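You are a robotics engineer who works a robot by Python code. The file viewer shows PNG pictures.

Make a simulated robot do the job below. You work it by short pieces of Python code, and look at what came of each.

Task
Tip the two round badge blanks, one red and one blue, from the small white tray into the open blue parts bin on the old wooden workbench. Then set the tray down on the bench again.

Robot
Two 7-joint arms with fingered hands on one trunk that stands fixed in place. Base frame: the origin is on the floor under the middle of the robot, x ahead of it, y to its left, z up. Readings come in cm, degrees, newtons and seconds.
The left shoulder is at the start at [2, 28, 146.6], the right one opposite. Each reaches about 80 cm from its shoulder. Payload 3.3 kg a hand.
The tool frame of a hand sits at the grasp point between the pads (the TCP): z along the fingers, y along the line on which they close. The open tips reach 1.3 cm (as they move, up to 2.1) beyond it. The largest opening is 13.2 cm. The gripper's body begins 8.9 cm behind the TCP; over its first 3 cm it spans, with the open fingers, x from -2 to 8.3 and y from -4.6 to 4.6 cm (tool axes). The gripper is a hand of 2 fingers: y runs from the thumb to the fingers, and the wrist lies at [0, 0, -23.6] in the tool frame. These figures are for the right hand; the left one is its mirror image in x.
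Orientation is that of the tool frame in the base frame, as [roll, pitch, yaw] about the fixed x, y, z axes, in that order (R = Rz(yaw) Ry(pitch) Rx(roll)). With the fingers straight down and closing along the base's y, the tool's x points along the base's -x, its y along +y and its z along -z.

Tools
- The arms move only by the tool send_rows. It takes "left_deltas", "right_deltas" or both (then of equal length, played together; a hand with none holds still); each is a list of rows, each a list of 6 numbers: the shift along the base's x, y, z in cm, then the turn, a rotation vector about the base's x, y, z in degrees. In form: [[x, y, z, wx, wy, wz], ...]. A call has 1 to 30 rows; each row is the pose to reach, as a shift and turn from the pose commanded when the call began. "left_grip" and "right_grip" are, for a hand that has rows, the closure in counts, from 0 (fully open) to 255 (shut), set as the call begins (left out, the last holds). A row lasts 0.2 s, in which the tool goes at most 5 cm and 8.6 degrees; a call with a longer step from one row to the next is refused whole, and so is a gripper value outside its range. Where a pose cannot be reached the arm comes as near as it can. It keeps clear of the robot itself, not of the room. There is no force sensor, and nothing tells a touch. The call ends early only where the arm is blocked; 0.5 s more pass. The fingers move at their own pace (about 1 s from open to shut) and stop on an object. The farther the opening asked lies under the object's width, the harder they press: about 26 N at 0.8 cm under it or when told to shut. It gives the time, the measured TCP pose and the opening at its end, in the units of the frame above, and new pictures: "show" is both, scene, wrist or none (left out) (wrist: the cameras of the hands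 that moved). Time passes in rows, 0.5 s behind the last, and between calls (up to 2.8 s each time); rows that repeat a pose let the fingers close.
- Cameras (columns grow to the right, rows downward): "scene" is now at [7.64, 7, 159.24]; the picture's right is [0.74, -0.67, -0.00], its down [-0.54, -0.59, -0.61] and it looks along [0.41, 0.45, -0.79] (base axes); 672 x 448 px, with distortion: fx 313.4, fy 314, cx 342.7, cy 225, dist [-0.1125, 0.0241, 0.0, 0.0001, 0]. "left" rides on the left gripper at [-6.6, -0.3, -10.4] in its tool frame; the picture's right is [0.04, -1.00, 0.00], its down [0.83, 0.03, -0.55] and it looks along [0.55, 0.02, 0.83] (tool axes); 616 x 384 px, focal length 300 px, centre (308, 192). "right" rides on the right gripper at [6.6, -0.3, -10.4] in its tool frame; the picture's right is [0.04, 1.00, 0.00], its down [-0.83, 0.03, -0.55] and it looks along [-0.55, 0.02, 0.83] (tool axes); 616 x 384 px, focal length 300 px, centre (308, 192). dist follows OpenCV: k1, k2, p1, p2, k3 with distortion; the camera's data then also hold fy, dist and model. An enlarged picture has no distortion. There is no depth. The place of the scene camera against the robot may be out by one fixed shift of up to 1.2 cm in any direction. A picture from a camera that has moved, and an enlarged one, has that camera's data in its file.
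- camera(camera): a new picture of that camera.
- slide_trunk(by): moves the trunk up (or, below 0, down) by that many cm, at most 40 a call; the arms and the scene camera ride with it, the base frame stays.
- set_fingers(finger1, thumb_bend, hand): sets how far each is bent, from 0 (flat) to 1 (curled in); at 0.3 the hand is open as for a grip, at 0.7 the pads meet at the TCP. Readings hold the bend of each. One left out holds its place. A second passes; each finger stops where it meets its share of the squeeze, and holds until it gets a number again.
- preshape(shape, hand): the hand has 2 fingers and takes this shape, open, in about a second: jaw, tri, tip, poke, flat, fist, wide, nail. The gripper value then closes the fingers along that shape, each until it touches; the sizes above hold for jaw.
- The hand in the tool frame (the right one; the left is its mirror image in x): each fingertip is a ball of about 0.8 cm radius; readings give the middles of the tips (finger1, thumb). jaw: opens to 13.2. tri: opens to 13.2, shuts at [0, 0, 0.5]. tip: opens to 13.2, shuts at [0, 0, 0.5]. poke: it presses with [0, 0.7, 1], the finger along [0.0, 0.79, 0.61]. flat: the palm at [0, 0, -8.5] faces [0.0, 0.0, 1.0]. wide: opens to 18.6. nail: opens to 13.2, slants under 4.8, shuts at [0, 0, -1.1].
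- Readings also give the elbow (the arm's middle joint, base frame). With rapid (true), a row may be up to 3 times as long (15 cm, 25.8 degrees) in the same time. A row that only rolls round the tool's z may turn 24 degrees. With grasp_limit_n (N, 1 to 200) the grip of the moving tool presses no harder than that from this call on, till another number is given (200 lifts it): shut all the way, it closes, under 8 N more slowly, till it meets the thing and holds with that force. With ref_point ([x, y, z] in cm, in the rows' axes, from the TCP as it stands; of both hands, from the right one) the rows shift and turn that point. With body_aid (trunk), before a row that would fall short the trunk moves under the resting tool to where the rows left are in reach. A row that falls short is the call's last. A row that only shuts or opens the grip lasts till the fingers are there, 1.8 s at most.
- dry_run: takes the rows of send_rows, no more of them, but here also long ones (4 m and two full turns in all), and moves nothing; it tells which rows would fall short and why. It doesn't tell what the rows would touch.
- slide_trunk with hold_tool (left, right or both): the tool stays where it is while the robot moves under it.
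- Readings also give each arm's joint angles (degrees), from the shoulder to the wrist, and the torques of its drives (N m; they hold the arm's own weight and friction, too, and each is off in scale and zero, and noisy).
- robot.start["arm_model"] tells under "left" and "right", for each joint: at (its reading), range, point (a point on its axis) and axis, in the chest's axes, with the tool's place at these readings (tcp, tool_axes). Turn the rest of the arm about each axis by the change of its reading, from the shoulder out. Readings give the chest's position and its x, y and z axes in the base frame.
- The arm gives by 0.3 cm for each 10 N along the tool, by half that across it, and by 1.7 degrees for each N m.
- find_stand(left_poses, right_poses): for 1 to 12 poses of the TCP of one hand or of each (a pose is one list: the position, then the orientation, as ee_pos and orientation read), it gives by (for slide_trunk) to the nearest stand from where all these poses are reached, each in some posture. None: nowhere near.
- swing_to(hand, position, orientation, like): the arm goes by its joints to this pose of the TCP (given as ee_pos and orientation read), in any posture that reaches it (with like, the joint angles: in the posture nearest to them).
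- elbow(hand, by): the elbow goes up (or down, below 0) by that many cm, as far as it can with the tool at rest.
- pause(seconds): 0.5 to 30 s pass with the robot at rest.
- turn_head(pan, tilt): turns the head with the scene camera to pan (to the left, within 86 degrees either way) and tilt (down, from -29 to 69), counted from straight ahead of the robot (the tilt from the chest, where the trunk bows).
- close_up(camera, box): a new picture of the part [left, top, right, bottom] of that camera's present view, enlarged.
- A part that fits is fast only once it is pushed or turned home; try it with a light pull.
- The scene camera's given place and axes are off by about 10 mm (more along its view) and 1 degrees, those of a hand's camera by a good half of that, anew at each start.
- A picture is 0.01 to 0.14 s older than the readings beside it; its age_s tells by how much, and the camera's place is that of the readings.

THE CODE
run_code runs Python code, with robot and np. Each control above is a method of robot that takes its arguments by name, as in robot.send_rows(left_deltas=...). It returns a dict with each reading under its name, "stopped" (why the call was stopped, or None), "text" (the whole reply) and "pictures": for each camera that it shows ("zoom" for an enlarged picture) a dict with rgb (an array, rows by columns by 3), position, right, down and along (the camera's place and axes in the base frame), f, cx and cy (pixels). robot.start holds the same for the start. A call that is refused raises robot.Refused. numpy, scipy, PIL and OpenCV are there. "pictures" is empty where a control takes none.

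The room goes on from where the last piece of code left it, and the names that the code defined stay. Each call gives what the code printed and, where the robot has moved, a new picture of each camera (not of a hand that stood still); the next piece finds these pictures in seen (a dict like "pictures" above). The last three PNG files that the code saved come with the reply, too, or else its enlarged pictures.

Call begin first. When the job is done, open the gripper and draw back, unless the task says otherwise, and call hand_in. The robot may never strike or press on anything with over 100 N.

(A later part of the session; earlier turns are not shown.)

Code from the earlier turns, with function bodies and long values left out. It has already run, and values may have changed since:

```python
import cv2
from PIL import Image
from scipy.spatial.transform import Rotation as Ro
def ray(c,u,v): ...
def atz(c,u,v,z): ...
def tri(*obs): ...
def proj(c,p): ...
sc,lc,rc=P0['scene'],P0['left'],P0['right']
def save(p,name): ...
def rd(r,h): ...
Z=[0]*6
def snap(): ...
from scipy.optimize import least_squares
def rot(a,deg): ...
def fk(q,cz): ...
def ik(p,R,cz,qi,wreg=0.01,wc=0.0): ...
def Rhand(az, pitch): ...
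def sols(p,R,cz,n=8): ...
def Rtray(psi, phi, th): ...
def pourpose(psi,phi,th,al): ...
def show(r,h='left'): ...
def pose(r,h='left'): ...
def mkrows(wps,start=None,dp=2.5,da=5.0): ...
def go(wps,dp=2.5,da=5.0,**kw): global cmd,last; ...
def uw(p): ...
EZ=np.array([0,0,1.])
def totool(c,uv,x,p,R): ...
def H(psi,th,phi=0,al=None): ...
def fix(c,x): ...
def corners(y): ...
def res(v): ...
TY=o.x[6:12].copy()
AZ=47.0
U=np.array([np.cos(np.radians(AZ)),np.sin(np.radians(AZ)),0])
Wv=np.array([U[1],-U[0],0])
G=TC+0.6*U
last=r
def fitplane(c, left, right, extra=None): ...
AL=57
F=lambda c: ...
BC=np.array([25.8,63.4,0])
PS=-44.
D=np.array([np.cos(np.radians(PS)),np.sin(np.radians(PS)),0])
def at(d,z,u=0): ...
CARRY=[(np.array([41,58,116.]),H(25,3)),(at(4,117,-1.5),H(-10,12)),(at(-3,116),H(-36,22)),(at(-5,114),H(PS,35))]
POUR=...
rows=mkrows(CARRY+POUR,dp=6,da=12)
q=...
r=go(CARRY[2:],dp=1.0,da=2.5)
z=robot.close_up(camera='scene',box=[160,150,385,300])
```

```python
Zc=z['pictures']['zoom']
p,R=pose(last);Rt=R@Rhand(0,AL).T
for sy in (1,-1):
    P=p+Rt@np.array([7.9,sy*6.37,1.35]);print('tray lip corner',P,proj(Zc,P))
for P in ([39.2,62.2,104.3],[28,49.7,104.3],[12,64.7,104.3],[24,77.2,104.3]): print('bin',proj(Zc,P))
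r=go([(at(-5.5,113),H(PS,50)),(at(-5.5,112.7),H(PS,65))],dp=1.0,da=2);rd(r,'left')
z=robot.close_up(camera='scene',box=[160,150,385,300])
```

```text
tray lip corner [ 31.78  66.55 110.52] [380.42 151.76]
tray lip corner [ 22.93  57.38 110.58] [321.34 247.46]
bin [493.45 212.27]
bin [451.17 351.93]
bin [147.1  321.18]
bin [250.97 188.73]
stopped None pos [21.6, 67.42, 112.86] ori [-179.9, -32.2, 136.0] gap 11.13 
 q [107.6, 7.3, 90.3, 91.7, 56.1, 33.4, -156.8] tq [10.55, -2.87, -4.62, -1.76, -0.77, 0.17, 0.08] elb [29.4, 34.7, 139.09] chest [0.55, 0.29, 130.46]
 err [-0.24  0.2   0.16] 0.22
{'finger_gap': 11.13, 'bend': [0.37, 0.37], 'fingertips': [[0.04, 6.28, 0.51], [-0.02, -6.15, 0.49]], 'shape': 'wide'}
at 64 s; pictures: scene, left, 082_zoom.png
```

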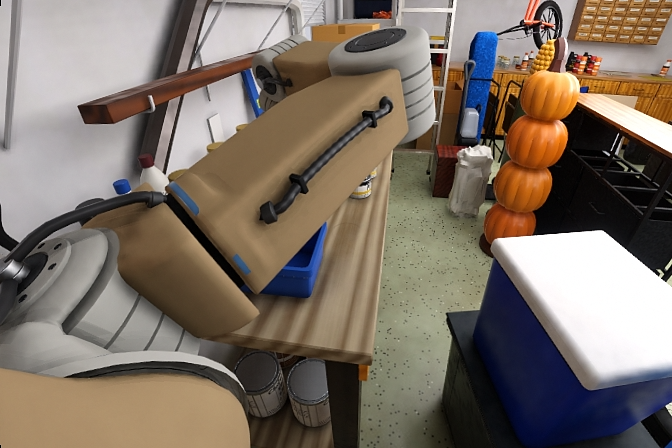

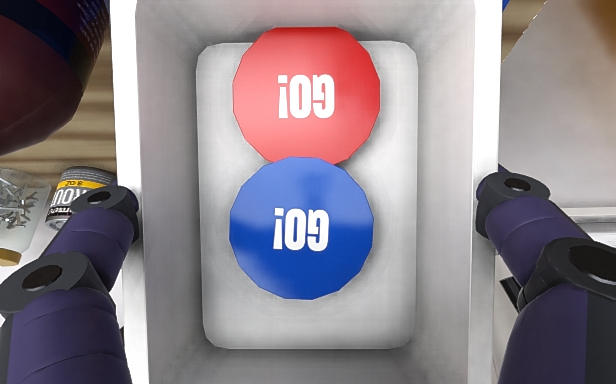

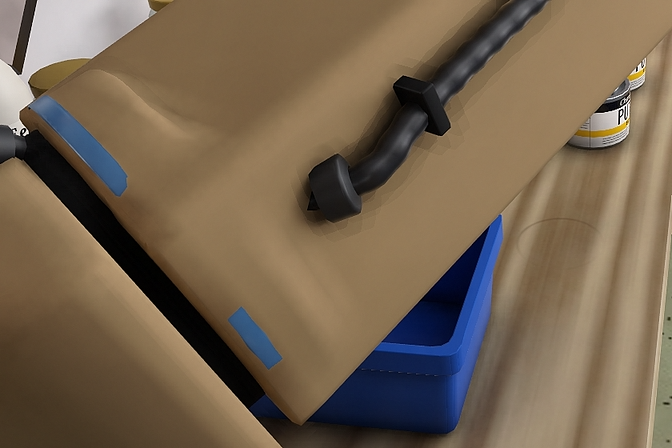

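```python
r=go([(at(-5,113.2),H(PS,80)),(at(-4.5,113.3),H(PS,90))],dp=1.0,da=1.5,show='wrist');rd(r,'left');save(r['pictures']['left'],'a.png')
r=go([(at(-3.7,113.3),H(PS,100))],dp=1.0,da=1.5,show='wrist');rd(r,'left')
```

```text
stopped None pos [22.49, 66.66, 113.21] ori [-179.3, -56.8, 135.6] gap 11.12 
 q [91.1, -5.0, 88.5, 90.2, 47.2, 41.1, -146.8] tq [12.5, -0.52, -5.4, -0.79, -1.07, 0.51, 0.03] elb [31.3, 28.03, 130.97] chest [0.56, 0.26, 130.46]
 err [-0.07  0.13 -0.09] 0.47
{'finger_gap': 11.12, 'bend': [0.37, 0.37], 'fingertips': [[0.04, 6.28, 0.51], [-0.02, -6.15, 0.49]], 'shape': 'wide'}
stopped None pos [22.89, 66.12, 113.3] ori [-179.7, -67.1, 135.7] gap 11.12 
 q [84.4, -8.3, 88.1, 87.4, 43.8, 46.7, -142.1] tq [12.01, 0.05, -4.93, -0.02, -0.94, 0.56, 0.0] elb [31.05, 26.61, 127.85] chest [0.57, 0.25, 130.47]
 err [-0.25  0.15  0.  ] 0.16
{'finger_gap': 11.12, 'bend': [0.37, 0.37], 'fingertips': [[0.04, 6.28, 0.51], [-0.02, -6.15, 0.49]], 'shape': 'wide'}
at 70 s; pictures: scene, left, a.png
```

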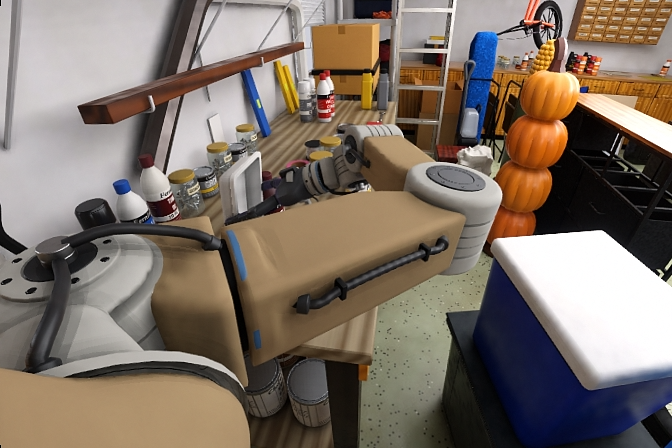

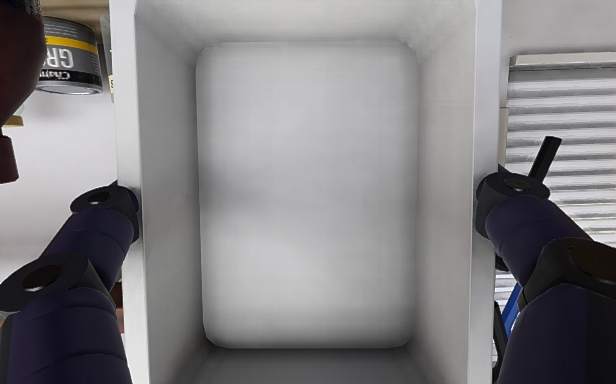

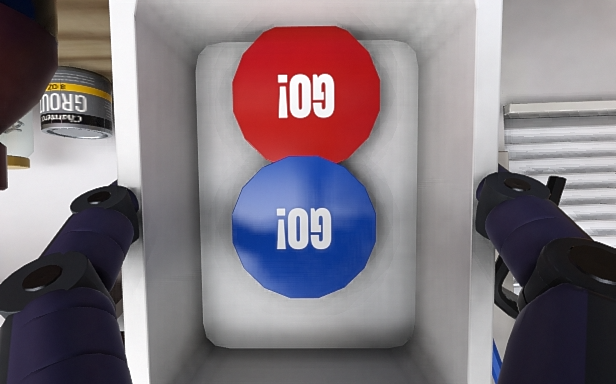

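```python
r=go([(at(-4.5,113.8),H(PS,85)),(at(-5,114),H(PS,65)),(at(-5,114.5),H(PS,50)),(at(-5,115),H(PS,35))],dp=1.2,da=3);rd(r,'left')
r=go([CARRY[2],CARRY[1],CARRY[0]],dp=1.5,da=3.5);rd(r,'left')
z=robot.close_up(camera='scene',box=[190,190,355,300])
```

```text
stopped None pos [22.23, 66.91, 115.14] ori [-180.0, -2.2, 135.9] gap 11.12 
 q [133.2, 27.9, 92.4, 79.5, 69.4, 41.4, -159.2] tq [7.35, -8.39, -1.65, -3.7, 0.18, -0.02, 0.06] elb [20.06, 44.03, 147.22] chest [0.53, 0.42, 130.56]
 err [0.03 0.04 0.14] 0.22
{'finger_gap': 11.12, 'bend': [0.37, 0.37], 'fingertips': [[0.04, 6.28, 0.51], [-0.02, -6.15, 0.49]], 'shape': 'wide'}
stopped None pos [40.83, 57.99, 116.09] ori [-179.8, 29.9, -155.0] gap 11.13 
 q [137.0, 5.0, 113.6, 105.1, 49.6, 7.8, -89.3] tq [9.42, -5.51, -1.99, -3.81, 0.07, -0.72, -0.02] elb [22.81, 32.65, 150.77] chest [0.58, 0.37, 130.64]
 err [-0.17 -0.01  0.09] 0.22
{'finger_gap': 11.13, 'bend': [0.37, 0.37], 'fingertips': [[0.04, 6.28, 0.51], [-0.02, -6.15, 0.49]], 'shape': 'wide'}
at 80 s; pictures: scene, left, 089_zoom.png
```

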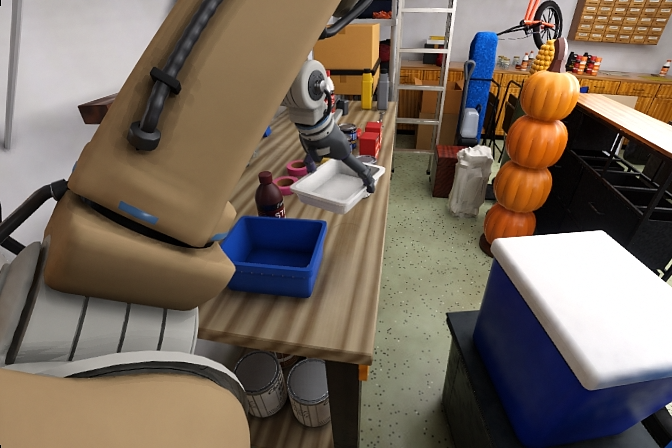

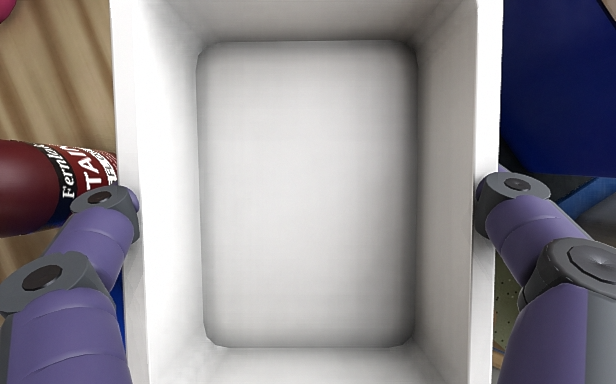

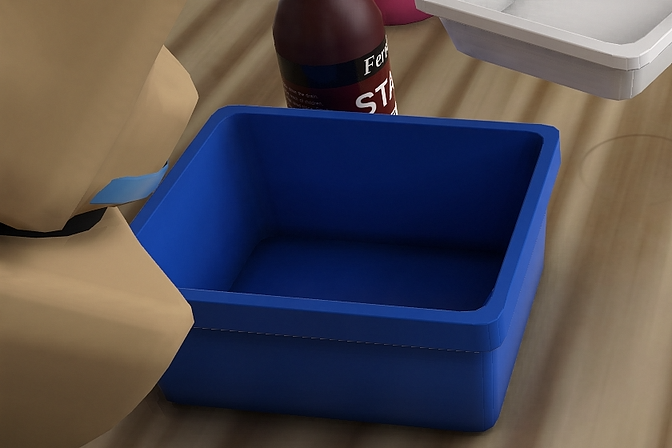

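```python
L9=seen['left'];cc=F(L9);p,R=pose(last)
# rim plane from the two long outer edges and the known width
eL=[(110,5),(119,290)];eR=[(503,5),(495,370)]
def rs(v):
    Rt=R@Rhand(0,AL).T@Ro.from_rotvec(np.radians([0,v[2],v[3]])).as_matrix();c=p+Rt@np.array([0,v[0],v[1]]);o=[]
    for pts,sy in((eL,1),(eR,-1)):
        a=proj(cc,c+Rt@np.array([5,sy*TY[5]/2,0]));b=proj(cc,c+Rt@np.array([-5,sy*TY[5]/2,0]));n=np.array([-(b-a)[1],(b-a)[0]]);n/=np.linalg.norm(n)
        o+=[(np.array(q)-a)@n for q in pts]
    return o
o=least_squares(rs,[0,1,0,0]);print('y,z of rim from TCP, pitch, yaw',o.x)
ALs=AL-o.x[2];dz=o.x[1]
PD=G-2*Wv;PD[2]=99.4-dz;print(PD,ALs)
r=go([(PD+10*EZ-4*U,Rhand(AZ,ALs)),(PD+4*EZ,Rhand(AZ,ALs)),(PD+1.2*EZ,Rhand(AZ,ALs))],dp=1.0,da=3);rd(r,'left')
z=robot.close_up(camera='scene',box=[290,150,425,240])
```

```text
y,z of rim from TCP, pitch, yaw [-0.06  1.23 -2.32 -1.6 ]
[53.03 66.45 98.17] 59.324998177822565
stopped None pos [53.15, 66.74, 99.23] ori [179.9, 30.5, -133.0] gap 11.12 
 q [95.2, 20.4, 124.8, 45.7, 36.6, 12.8, -34.2] tq [14.64, -1.72, -1.92, -3.12, -0.56, -0.48, 0.06] elb [28.72, 40.44, 131.7] chest [0.74, 0.38, 130.74]
 err [ 0.12  0.29 -0.14] 0.2
{'finger_gap': 11.12, 'bend': [0.37, 0.37], 'fingertips': [[0.04, 6.28, 0.51], [-0.02, -6.15, 0.49]], 'shape': 'wide'}
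at 86 s; pictures: scene, left, 092_zoom.png
```

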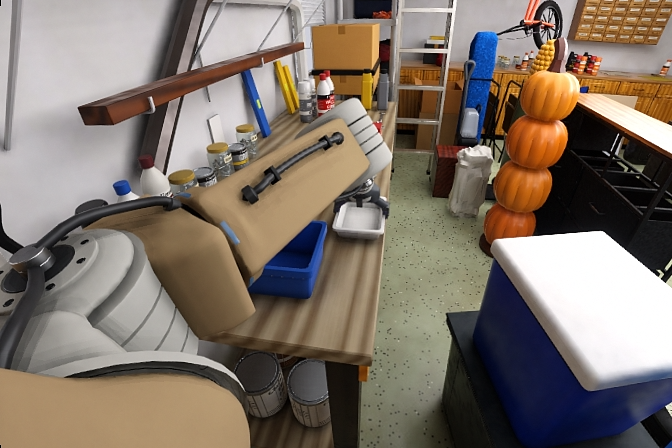

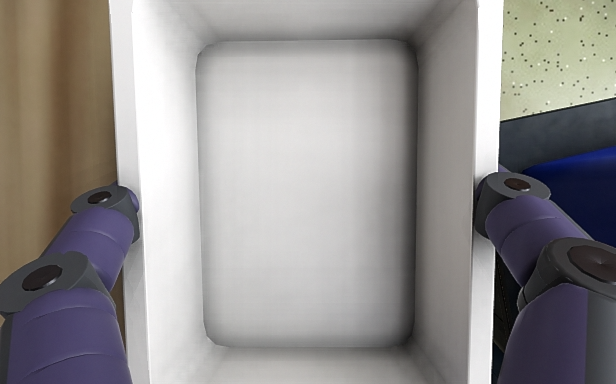

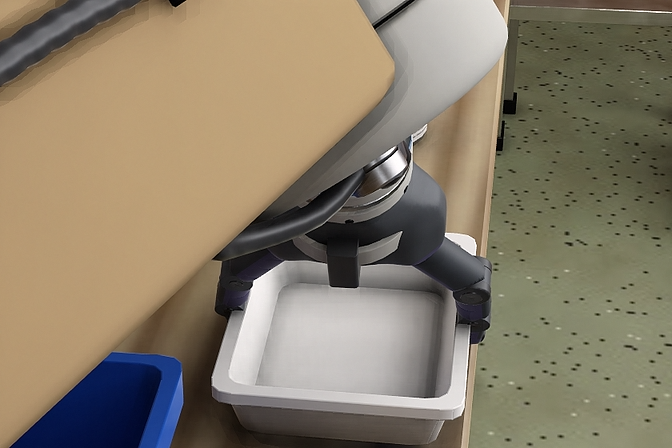

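```python
ref=seen['left']['rgb'].astype(float)
def edge(im):
    g=im.mean(2)
    return [round(float(np.argmax(np.diff(cv2.GaussianBlur(g[v-3:v+4,90:140].mean(0)[None],(0,0),1)[0]))+90),1) for v in (20,150)]
for h in (0.7,0.35,0.05):
    r=go([(PD+h*EZ,Rhand(AZ,ALs))],dp=0.2,show='wrist')
    im=r['pictures']['left']['rgb'].astype(float);print(h,edge(im),np.abs(im-ref)[20:370,130:490].mean())
z=robot.close_up(camera='scene',box=[315,190,405,250])
```

```text
stopped None pos [52.99, 66.53, 98.99] ori [179.9, 30.5, -133.0] gap 11.12 
 q [95.0, 20.0, 124.8, 46.5, 36.4, 12.1, -34.3] tq [14.58, -1.52, -1.71, -3.16, -0.68, -0.45, 0.01] elb [28.61, 40.23, 131.71] chest [0.72, 0.37, 130.73]
 err [-0.04  0.08  0.12] 0.2
0.7 [109.0, 115.0] 1.0998968253968253
stopped None pos [53.0, 66.48, 98.53] ori [179.9, 30.6, -133.1] gap 11.12 
 q [94.4, 20.1, 125.0, 46.2, 36.2, 11.9, -34.1] tq [13.83, -0.72, -1.34, -3.05, -0.68, -0.39, 0.08] elb [28.69, 40.33, 131.2] chest [0.72, 0.36, 130.73]
 err [-0.03  0.03  0.01] 0.12
0.35 [109.0, 115.0] 3.571738095238095
stopped None pos [52.91, 66.42, 98.31] ori [-179.7, 30.5, -132.9] gap 11.12 
 q [93.9, 20.5, 125.3, 45.3, 36.1, 11.9, -33.9] tq [11.27, -0.92, -0.16, -2.22, 0.29, 0.14, -0.04] elb [28.54, 40.31, 131.26] chest [0.64, 0.22, 130.81]
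 err [-0.12 -0.03  0.09] 0.32
0.05 [112.0, 116.0] 7.809986772486773
at 89 s; pictures: scene, left, 097_zoom.png
```

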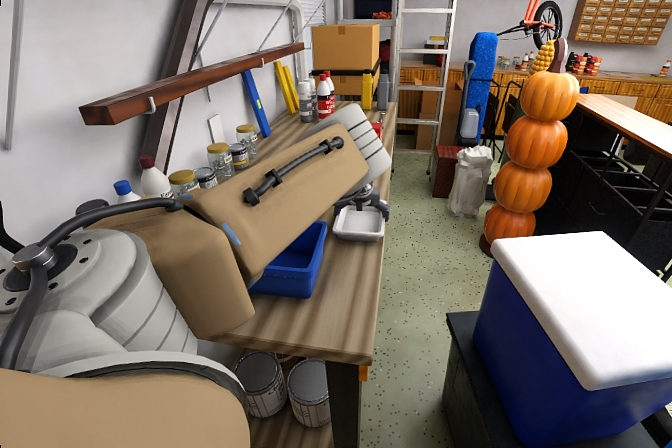

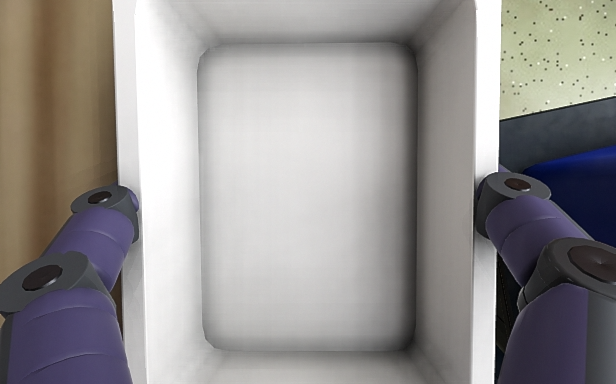

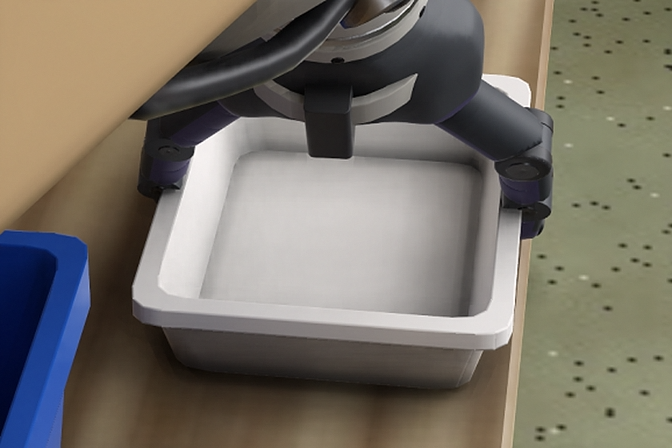

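```python
for g in (88,70,45):
    r=robot.send_rows(left_deltas=[Z]*2,left_grip=g,show='wrist');rd(r,'left')
save(r['pictures']['left'],'a.png');show(r)
if r['left_finger_gap']>14.5:
    r=go([(PD+4*EZ-1.5*U,Rhand(AZ,ALs)),(PD+14*EZ-6*U,Rhand(AZ,52))],dp=1.0,da=2);rd(r,'left')
```

```text
{'finger_gap': 12.17, 'bend': [0.33, 0.34], 'fingertips': [[-0.01, 6.86, 0.67], [-0.03, -6.69, 0.49]], 'shape': 'wide'}
{'finger_gap': 13.21, 'bend': [0.28, 0.26], 'fingertips': [[-0.07, 7.59, 0.4], [0.02, -7.58, 0.37]], 'shape': 'wide'}
{'finger_gap': 15.12, 'bend': [0.2, 0.17], 'fingertips': [[-0.02, 8.48, -0.09], [-0.02, -8.45, -0.18]], 'shape': 'wide'}
stopped None pos [52.94, 66.47, 98.07] ori [179.9, 30.6, -133.1] gap 15.12 
 q [93.7, 20.4, 125.3, 45.5, 35.9, 11.8, -33.9] tq [13.62, -1.06, -1.07, -3.21, -0.52, -0.34, 0.06] elb [28.62, 40.25, 130.78] chest [0.53, 0.35, 130.77]
stopped None pos [48.91, 62.24, 112.19] ori [179.8, 37.6, -133.6] gap 15.12 
 q [114.4, -1.5, 110.9, 87.9, 42.3, -1.3, -45.6] tq [12.52, -2.25, -3.31, -2.89, -0.54, -0.5, 0.05] elb [29.12, 29.81, 141.46] chest [0.68, 0.31, 130.65]
 err [-0.03  0.18  0.02] 0.64
{'finger_gap': 15.12, 'bend': [0.2, 0.17], 'fingertips': [[-0.02, 8.48, -0.09], [-0.02, -8.45, -0.18]], 'shape': 'wide'}
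at 97 s; pictures: scene, left, a.png
```

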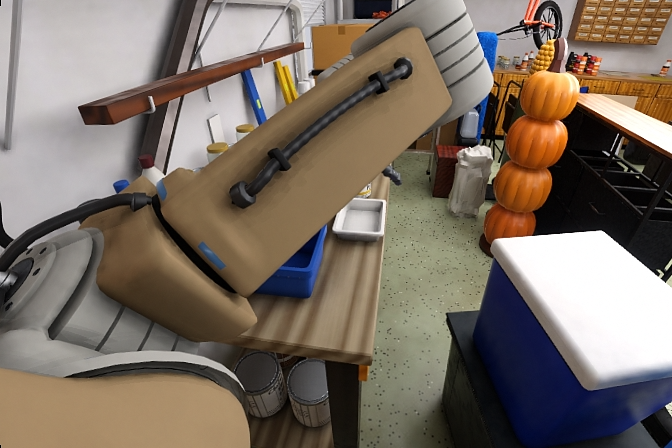

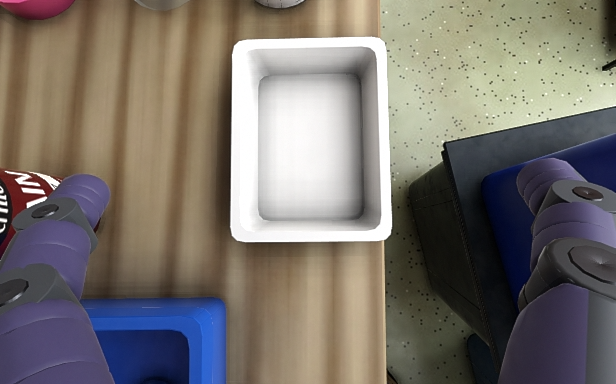

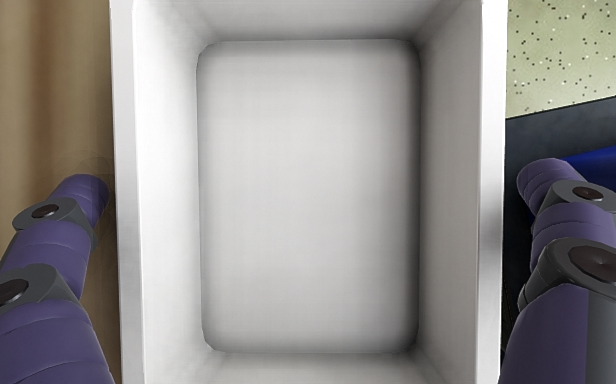

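```python
W=[(np.array([41,60,121.]),Rhand(25,62)),(np.array([30,63,123.]),Rhand(10,70))]
d=robot.dry_run(left_deltas=mkrows(W));print(d['text'])
if 'every row' in d['text']:
    r=go(W,show='wrist');c=r['pictures']['left'];a=proj(F(c),BC+99*EZ);print(a)
    robot.close_up(camera='left',box=[max(0,int(a[0]-170)),max(0,int(a[1]-110)),min(616,int(a[0]+170)),min(384,int(a[1]+110))])
```

```text
every row is in reach
left fingertips at the last pose, as now bent (base frame): [[28.4, 71.5, 123.1], [31.3, 54.8, 123.1]]
stopped None pos [30.08, 63.08, 123.02] ori [-179.9, 19.6, -170.2] gap 15.12 
 q [145.9, 18.2, 92.6, 88.1, 72.1, 33.2, -102.8] tq [5.93, -8.14, -0.62, -4.39, 0.25, -0.3, 0.05] elb [17.43, 39.88, 152.49] chest [0.52, 0.37, 130.51]
 err [0.08 0.08 0.02] 0.47
[304.1 178.2]
at 99 s; pictures: scene, left, 106_zoom.png
```

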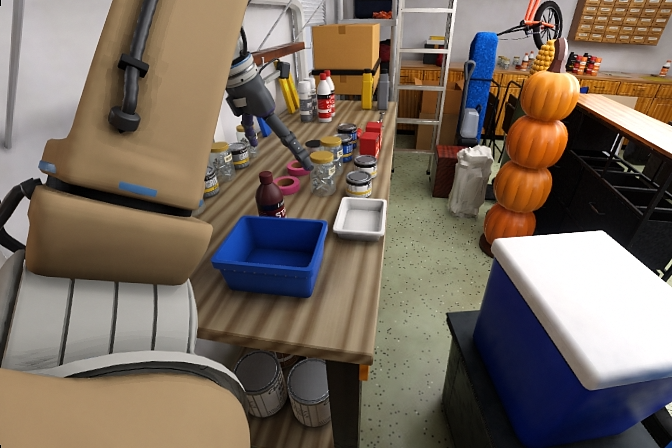

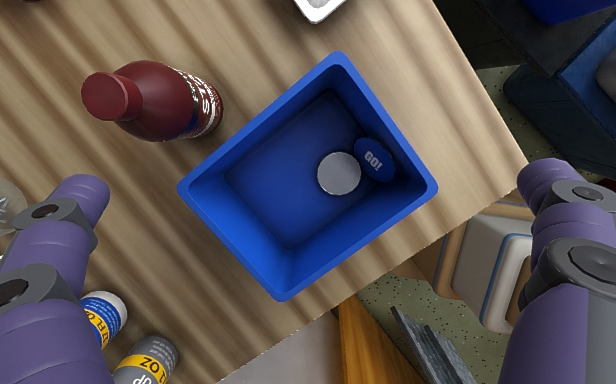

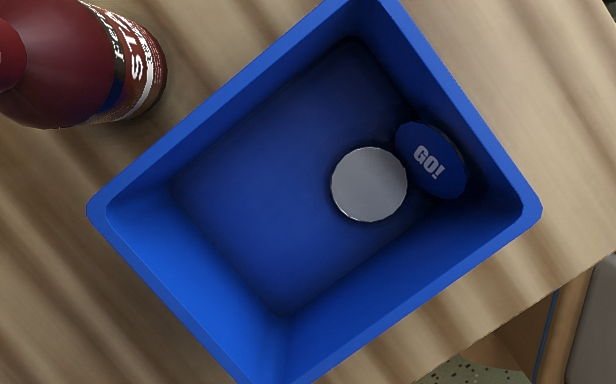

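```python
W=[(np.array([37,54,125.]),Rhand(5,80)),(np.array([36,44,125.]),Rhand(0,90))]
d=robot.dry_run(left_deltas=mkrows(W));print(d['text'])
if 'every row' in d['text']:
    r=go(W,show='wrist');save(r['pictures']['left'],'a.png')
    r=robot.slide_trunk(by=15.5);show(r);show(r,'right')
    robot.preshape(shape='jaw',hand='left');r=robot.preshape(shape='jaw',hand='right');rd(r,'right');rd(r,'left')
r=robot.turn_head(pan=47.7,tilt=52.4)
Image.fromarray(np.hstack([cv2.resize(im[20:300,130:410],None,fx=2.5,fy=2.5,interpolation=cv2.INTER_CUBIC) for im in (sc['rgb'],r['pictures']['scene']['rgb'])])).save('b.png')
```

```text
every row is in reach
left fingertips at the last pose, as now bent (base frame): [[35.9, 52.6, 125.1], [35.9, 35.6, 125.1]]
stopped None pos [36.07, 44.07, 125.03] ori [-179.8, -0.1, 179.9] gap 15.12 
 q [147.0, -5.1, 118.7, 89.6, 69.7, 56.4, -80.2] tq [8.89, -2.95, -0.72, -4.02, 0.23, -0.01, 0.02] elb [19.14, 28.07, 154.52] chest [0.5, 0.13, 130.44]
 err [0.07 0.07 0.03] 0.24
stopped None pos [36.0, 44.17, 140.51] ori [-179.8, -0.1, 179.9] gap 15.12 
 q [140.5, -5.9, 108.9, 85.2, 84.1, 50.8, -73.4] tq [10.17, -3.25, -1.5, -3.54, 0.23, -0.04, 0.02] elb [21.44, 27.51, 167.84] chest [0.46, 0.32, 145.95]
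stopped None pos [34.63, 0.86, 142.18] ori [-180.0, -0.1, 180.0] gap 0.5 
 q [152.2, -18.3, -126.4, 70.3, -48.5, 73.6, 97.5] tq [9.37, 6.76, 2.27, -4.56, -0.23, 0.37, 0.0] elb [15.82, -16.55, 169.08] chest [0.46, 0.32, 145.95]
{'finger_gap': 11.89, 'bend': [0.31, 0.34], 'fingertips': [[-0.02, 7.18, 0.52], [-0.05, -7.1, 0.52]], 'shape': 'jaw'}
{'finger_gap': 13.13, 'bend': [0.3, 0.28], 'fingertips': [[0.01, 7.38, 0.48], [0.11, -7.41, 0.48]], 'shape': 'jaw'}
at 107 s; pictures: scene, right, left, a.png, b.png
```

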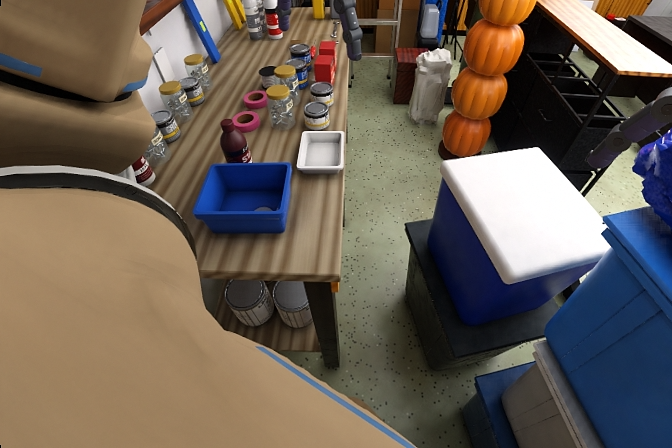

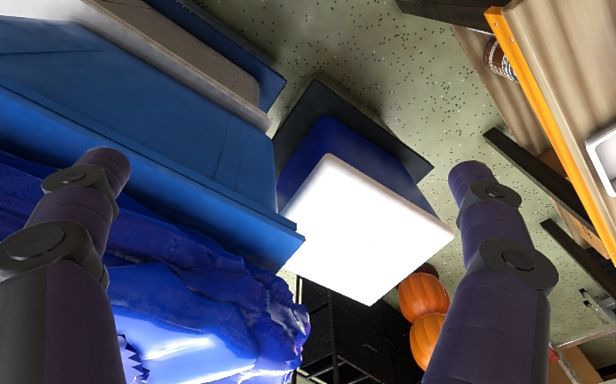

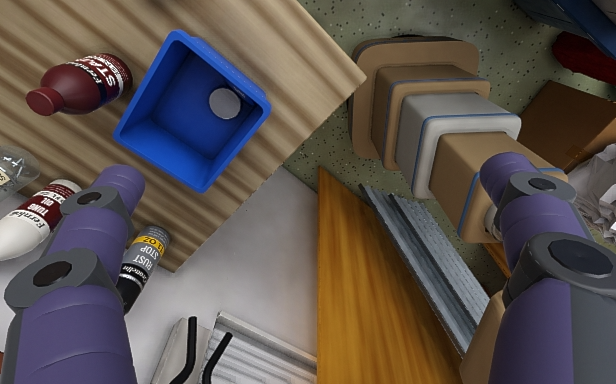

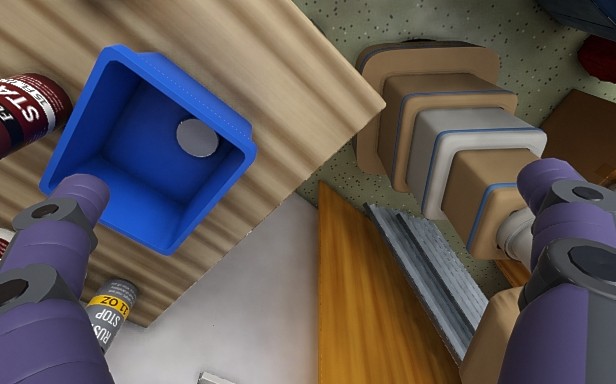

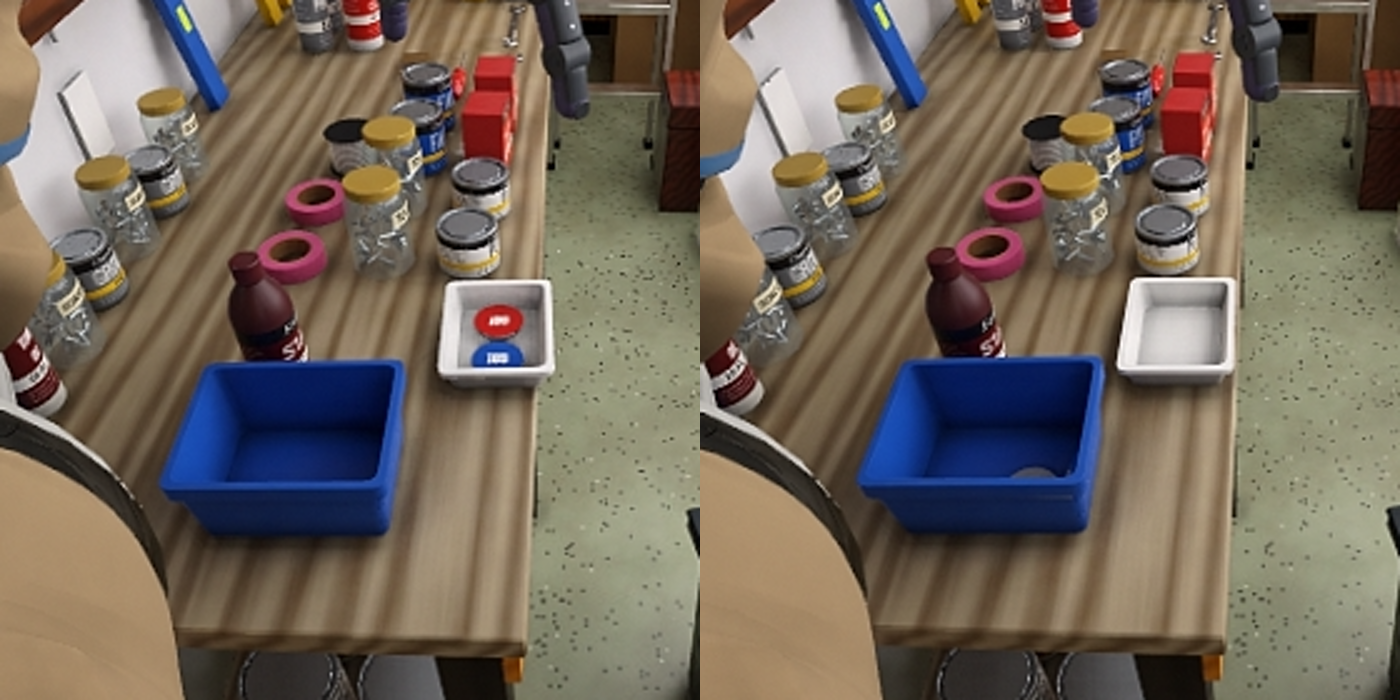

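Request:
hand_in()

```text
Handed in.
```

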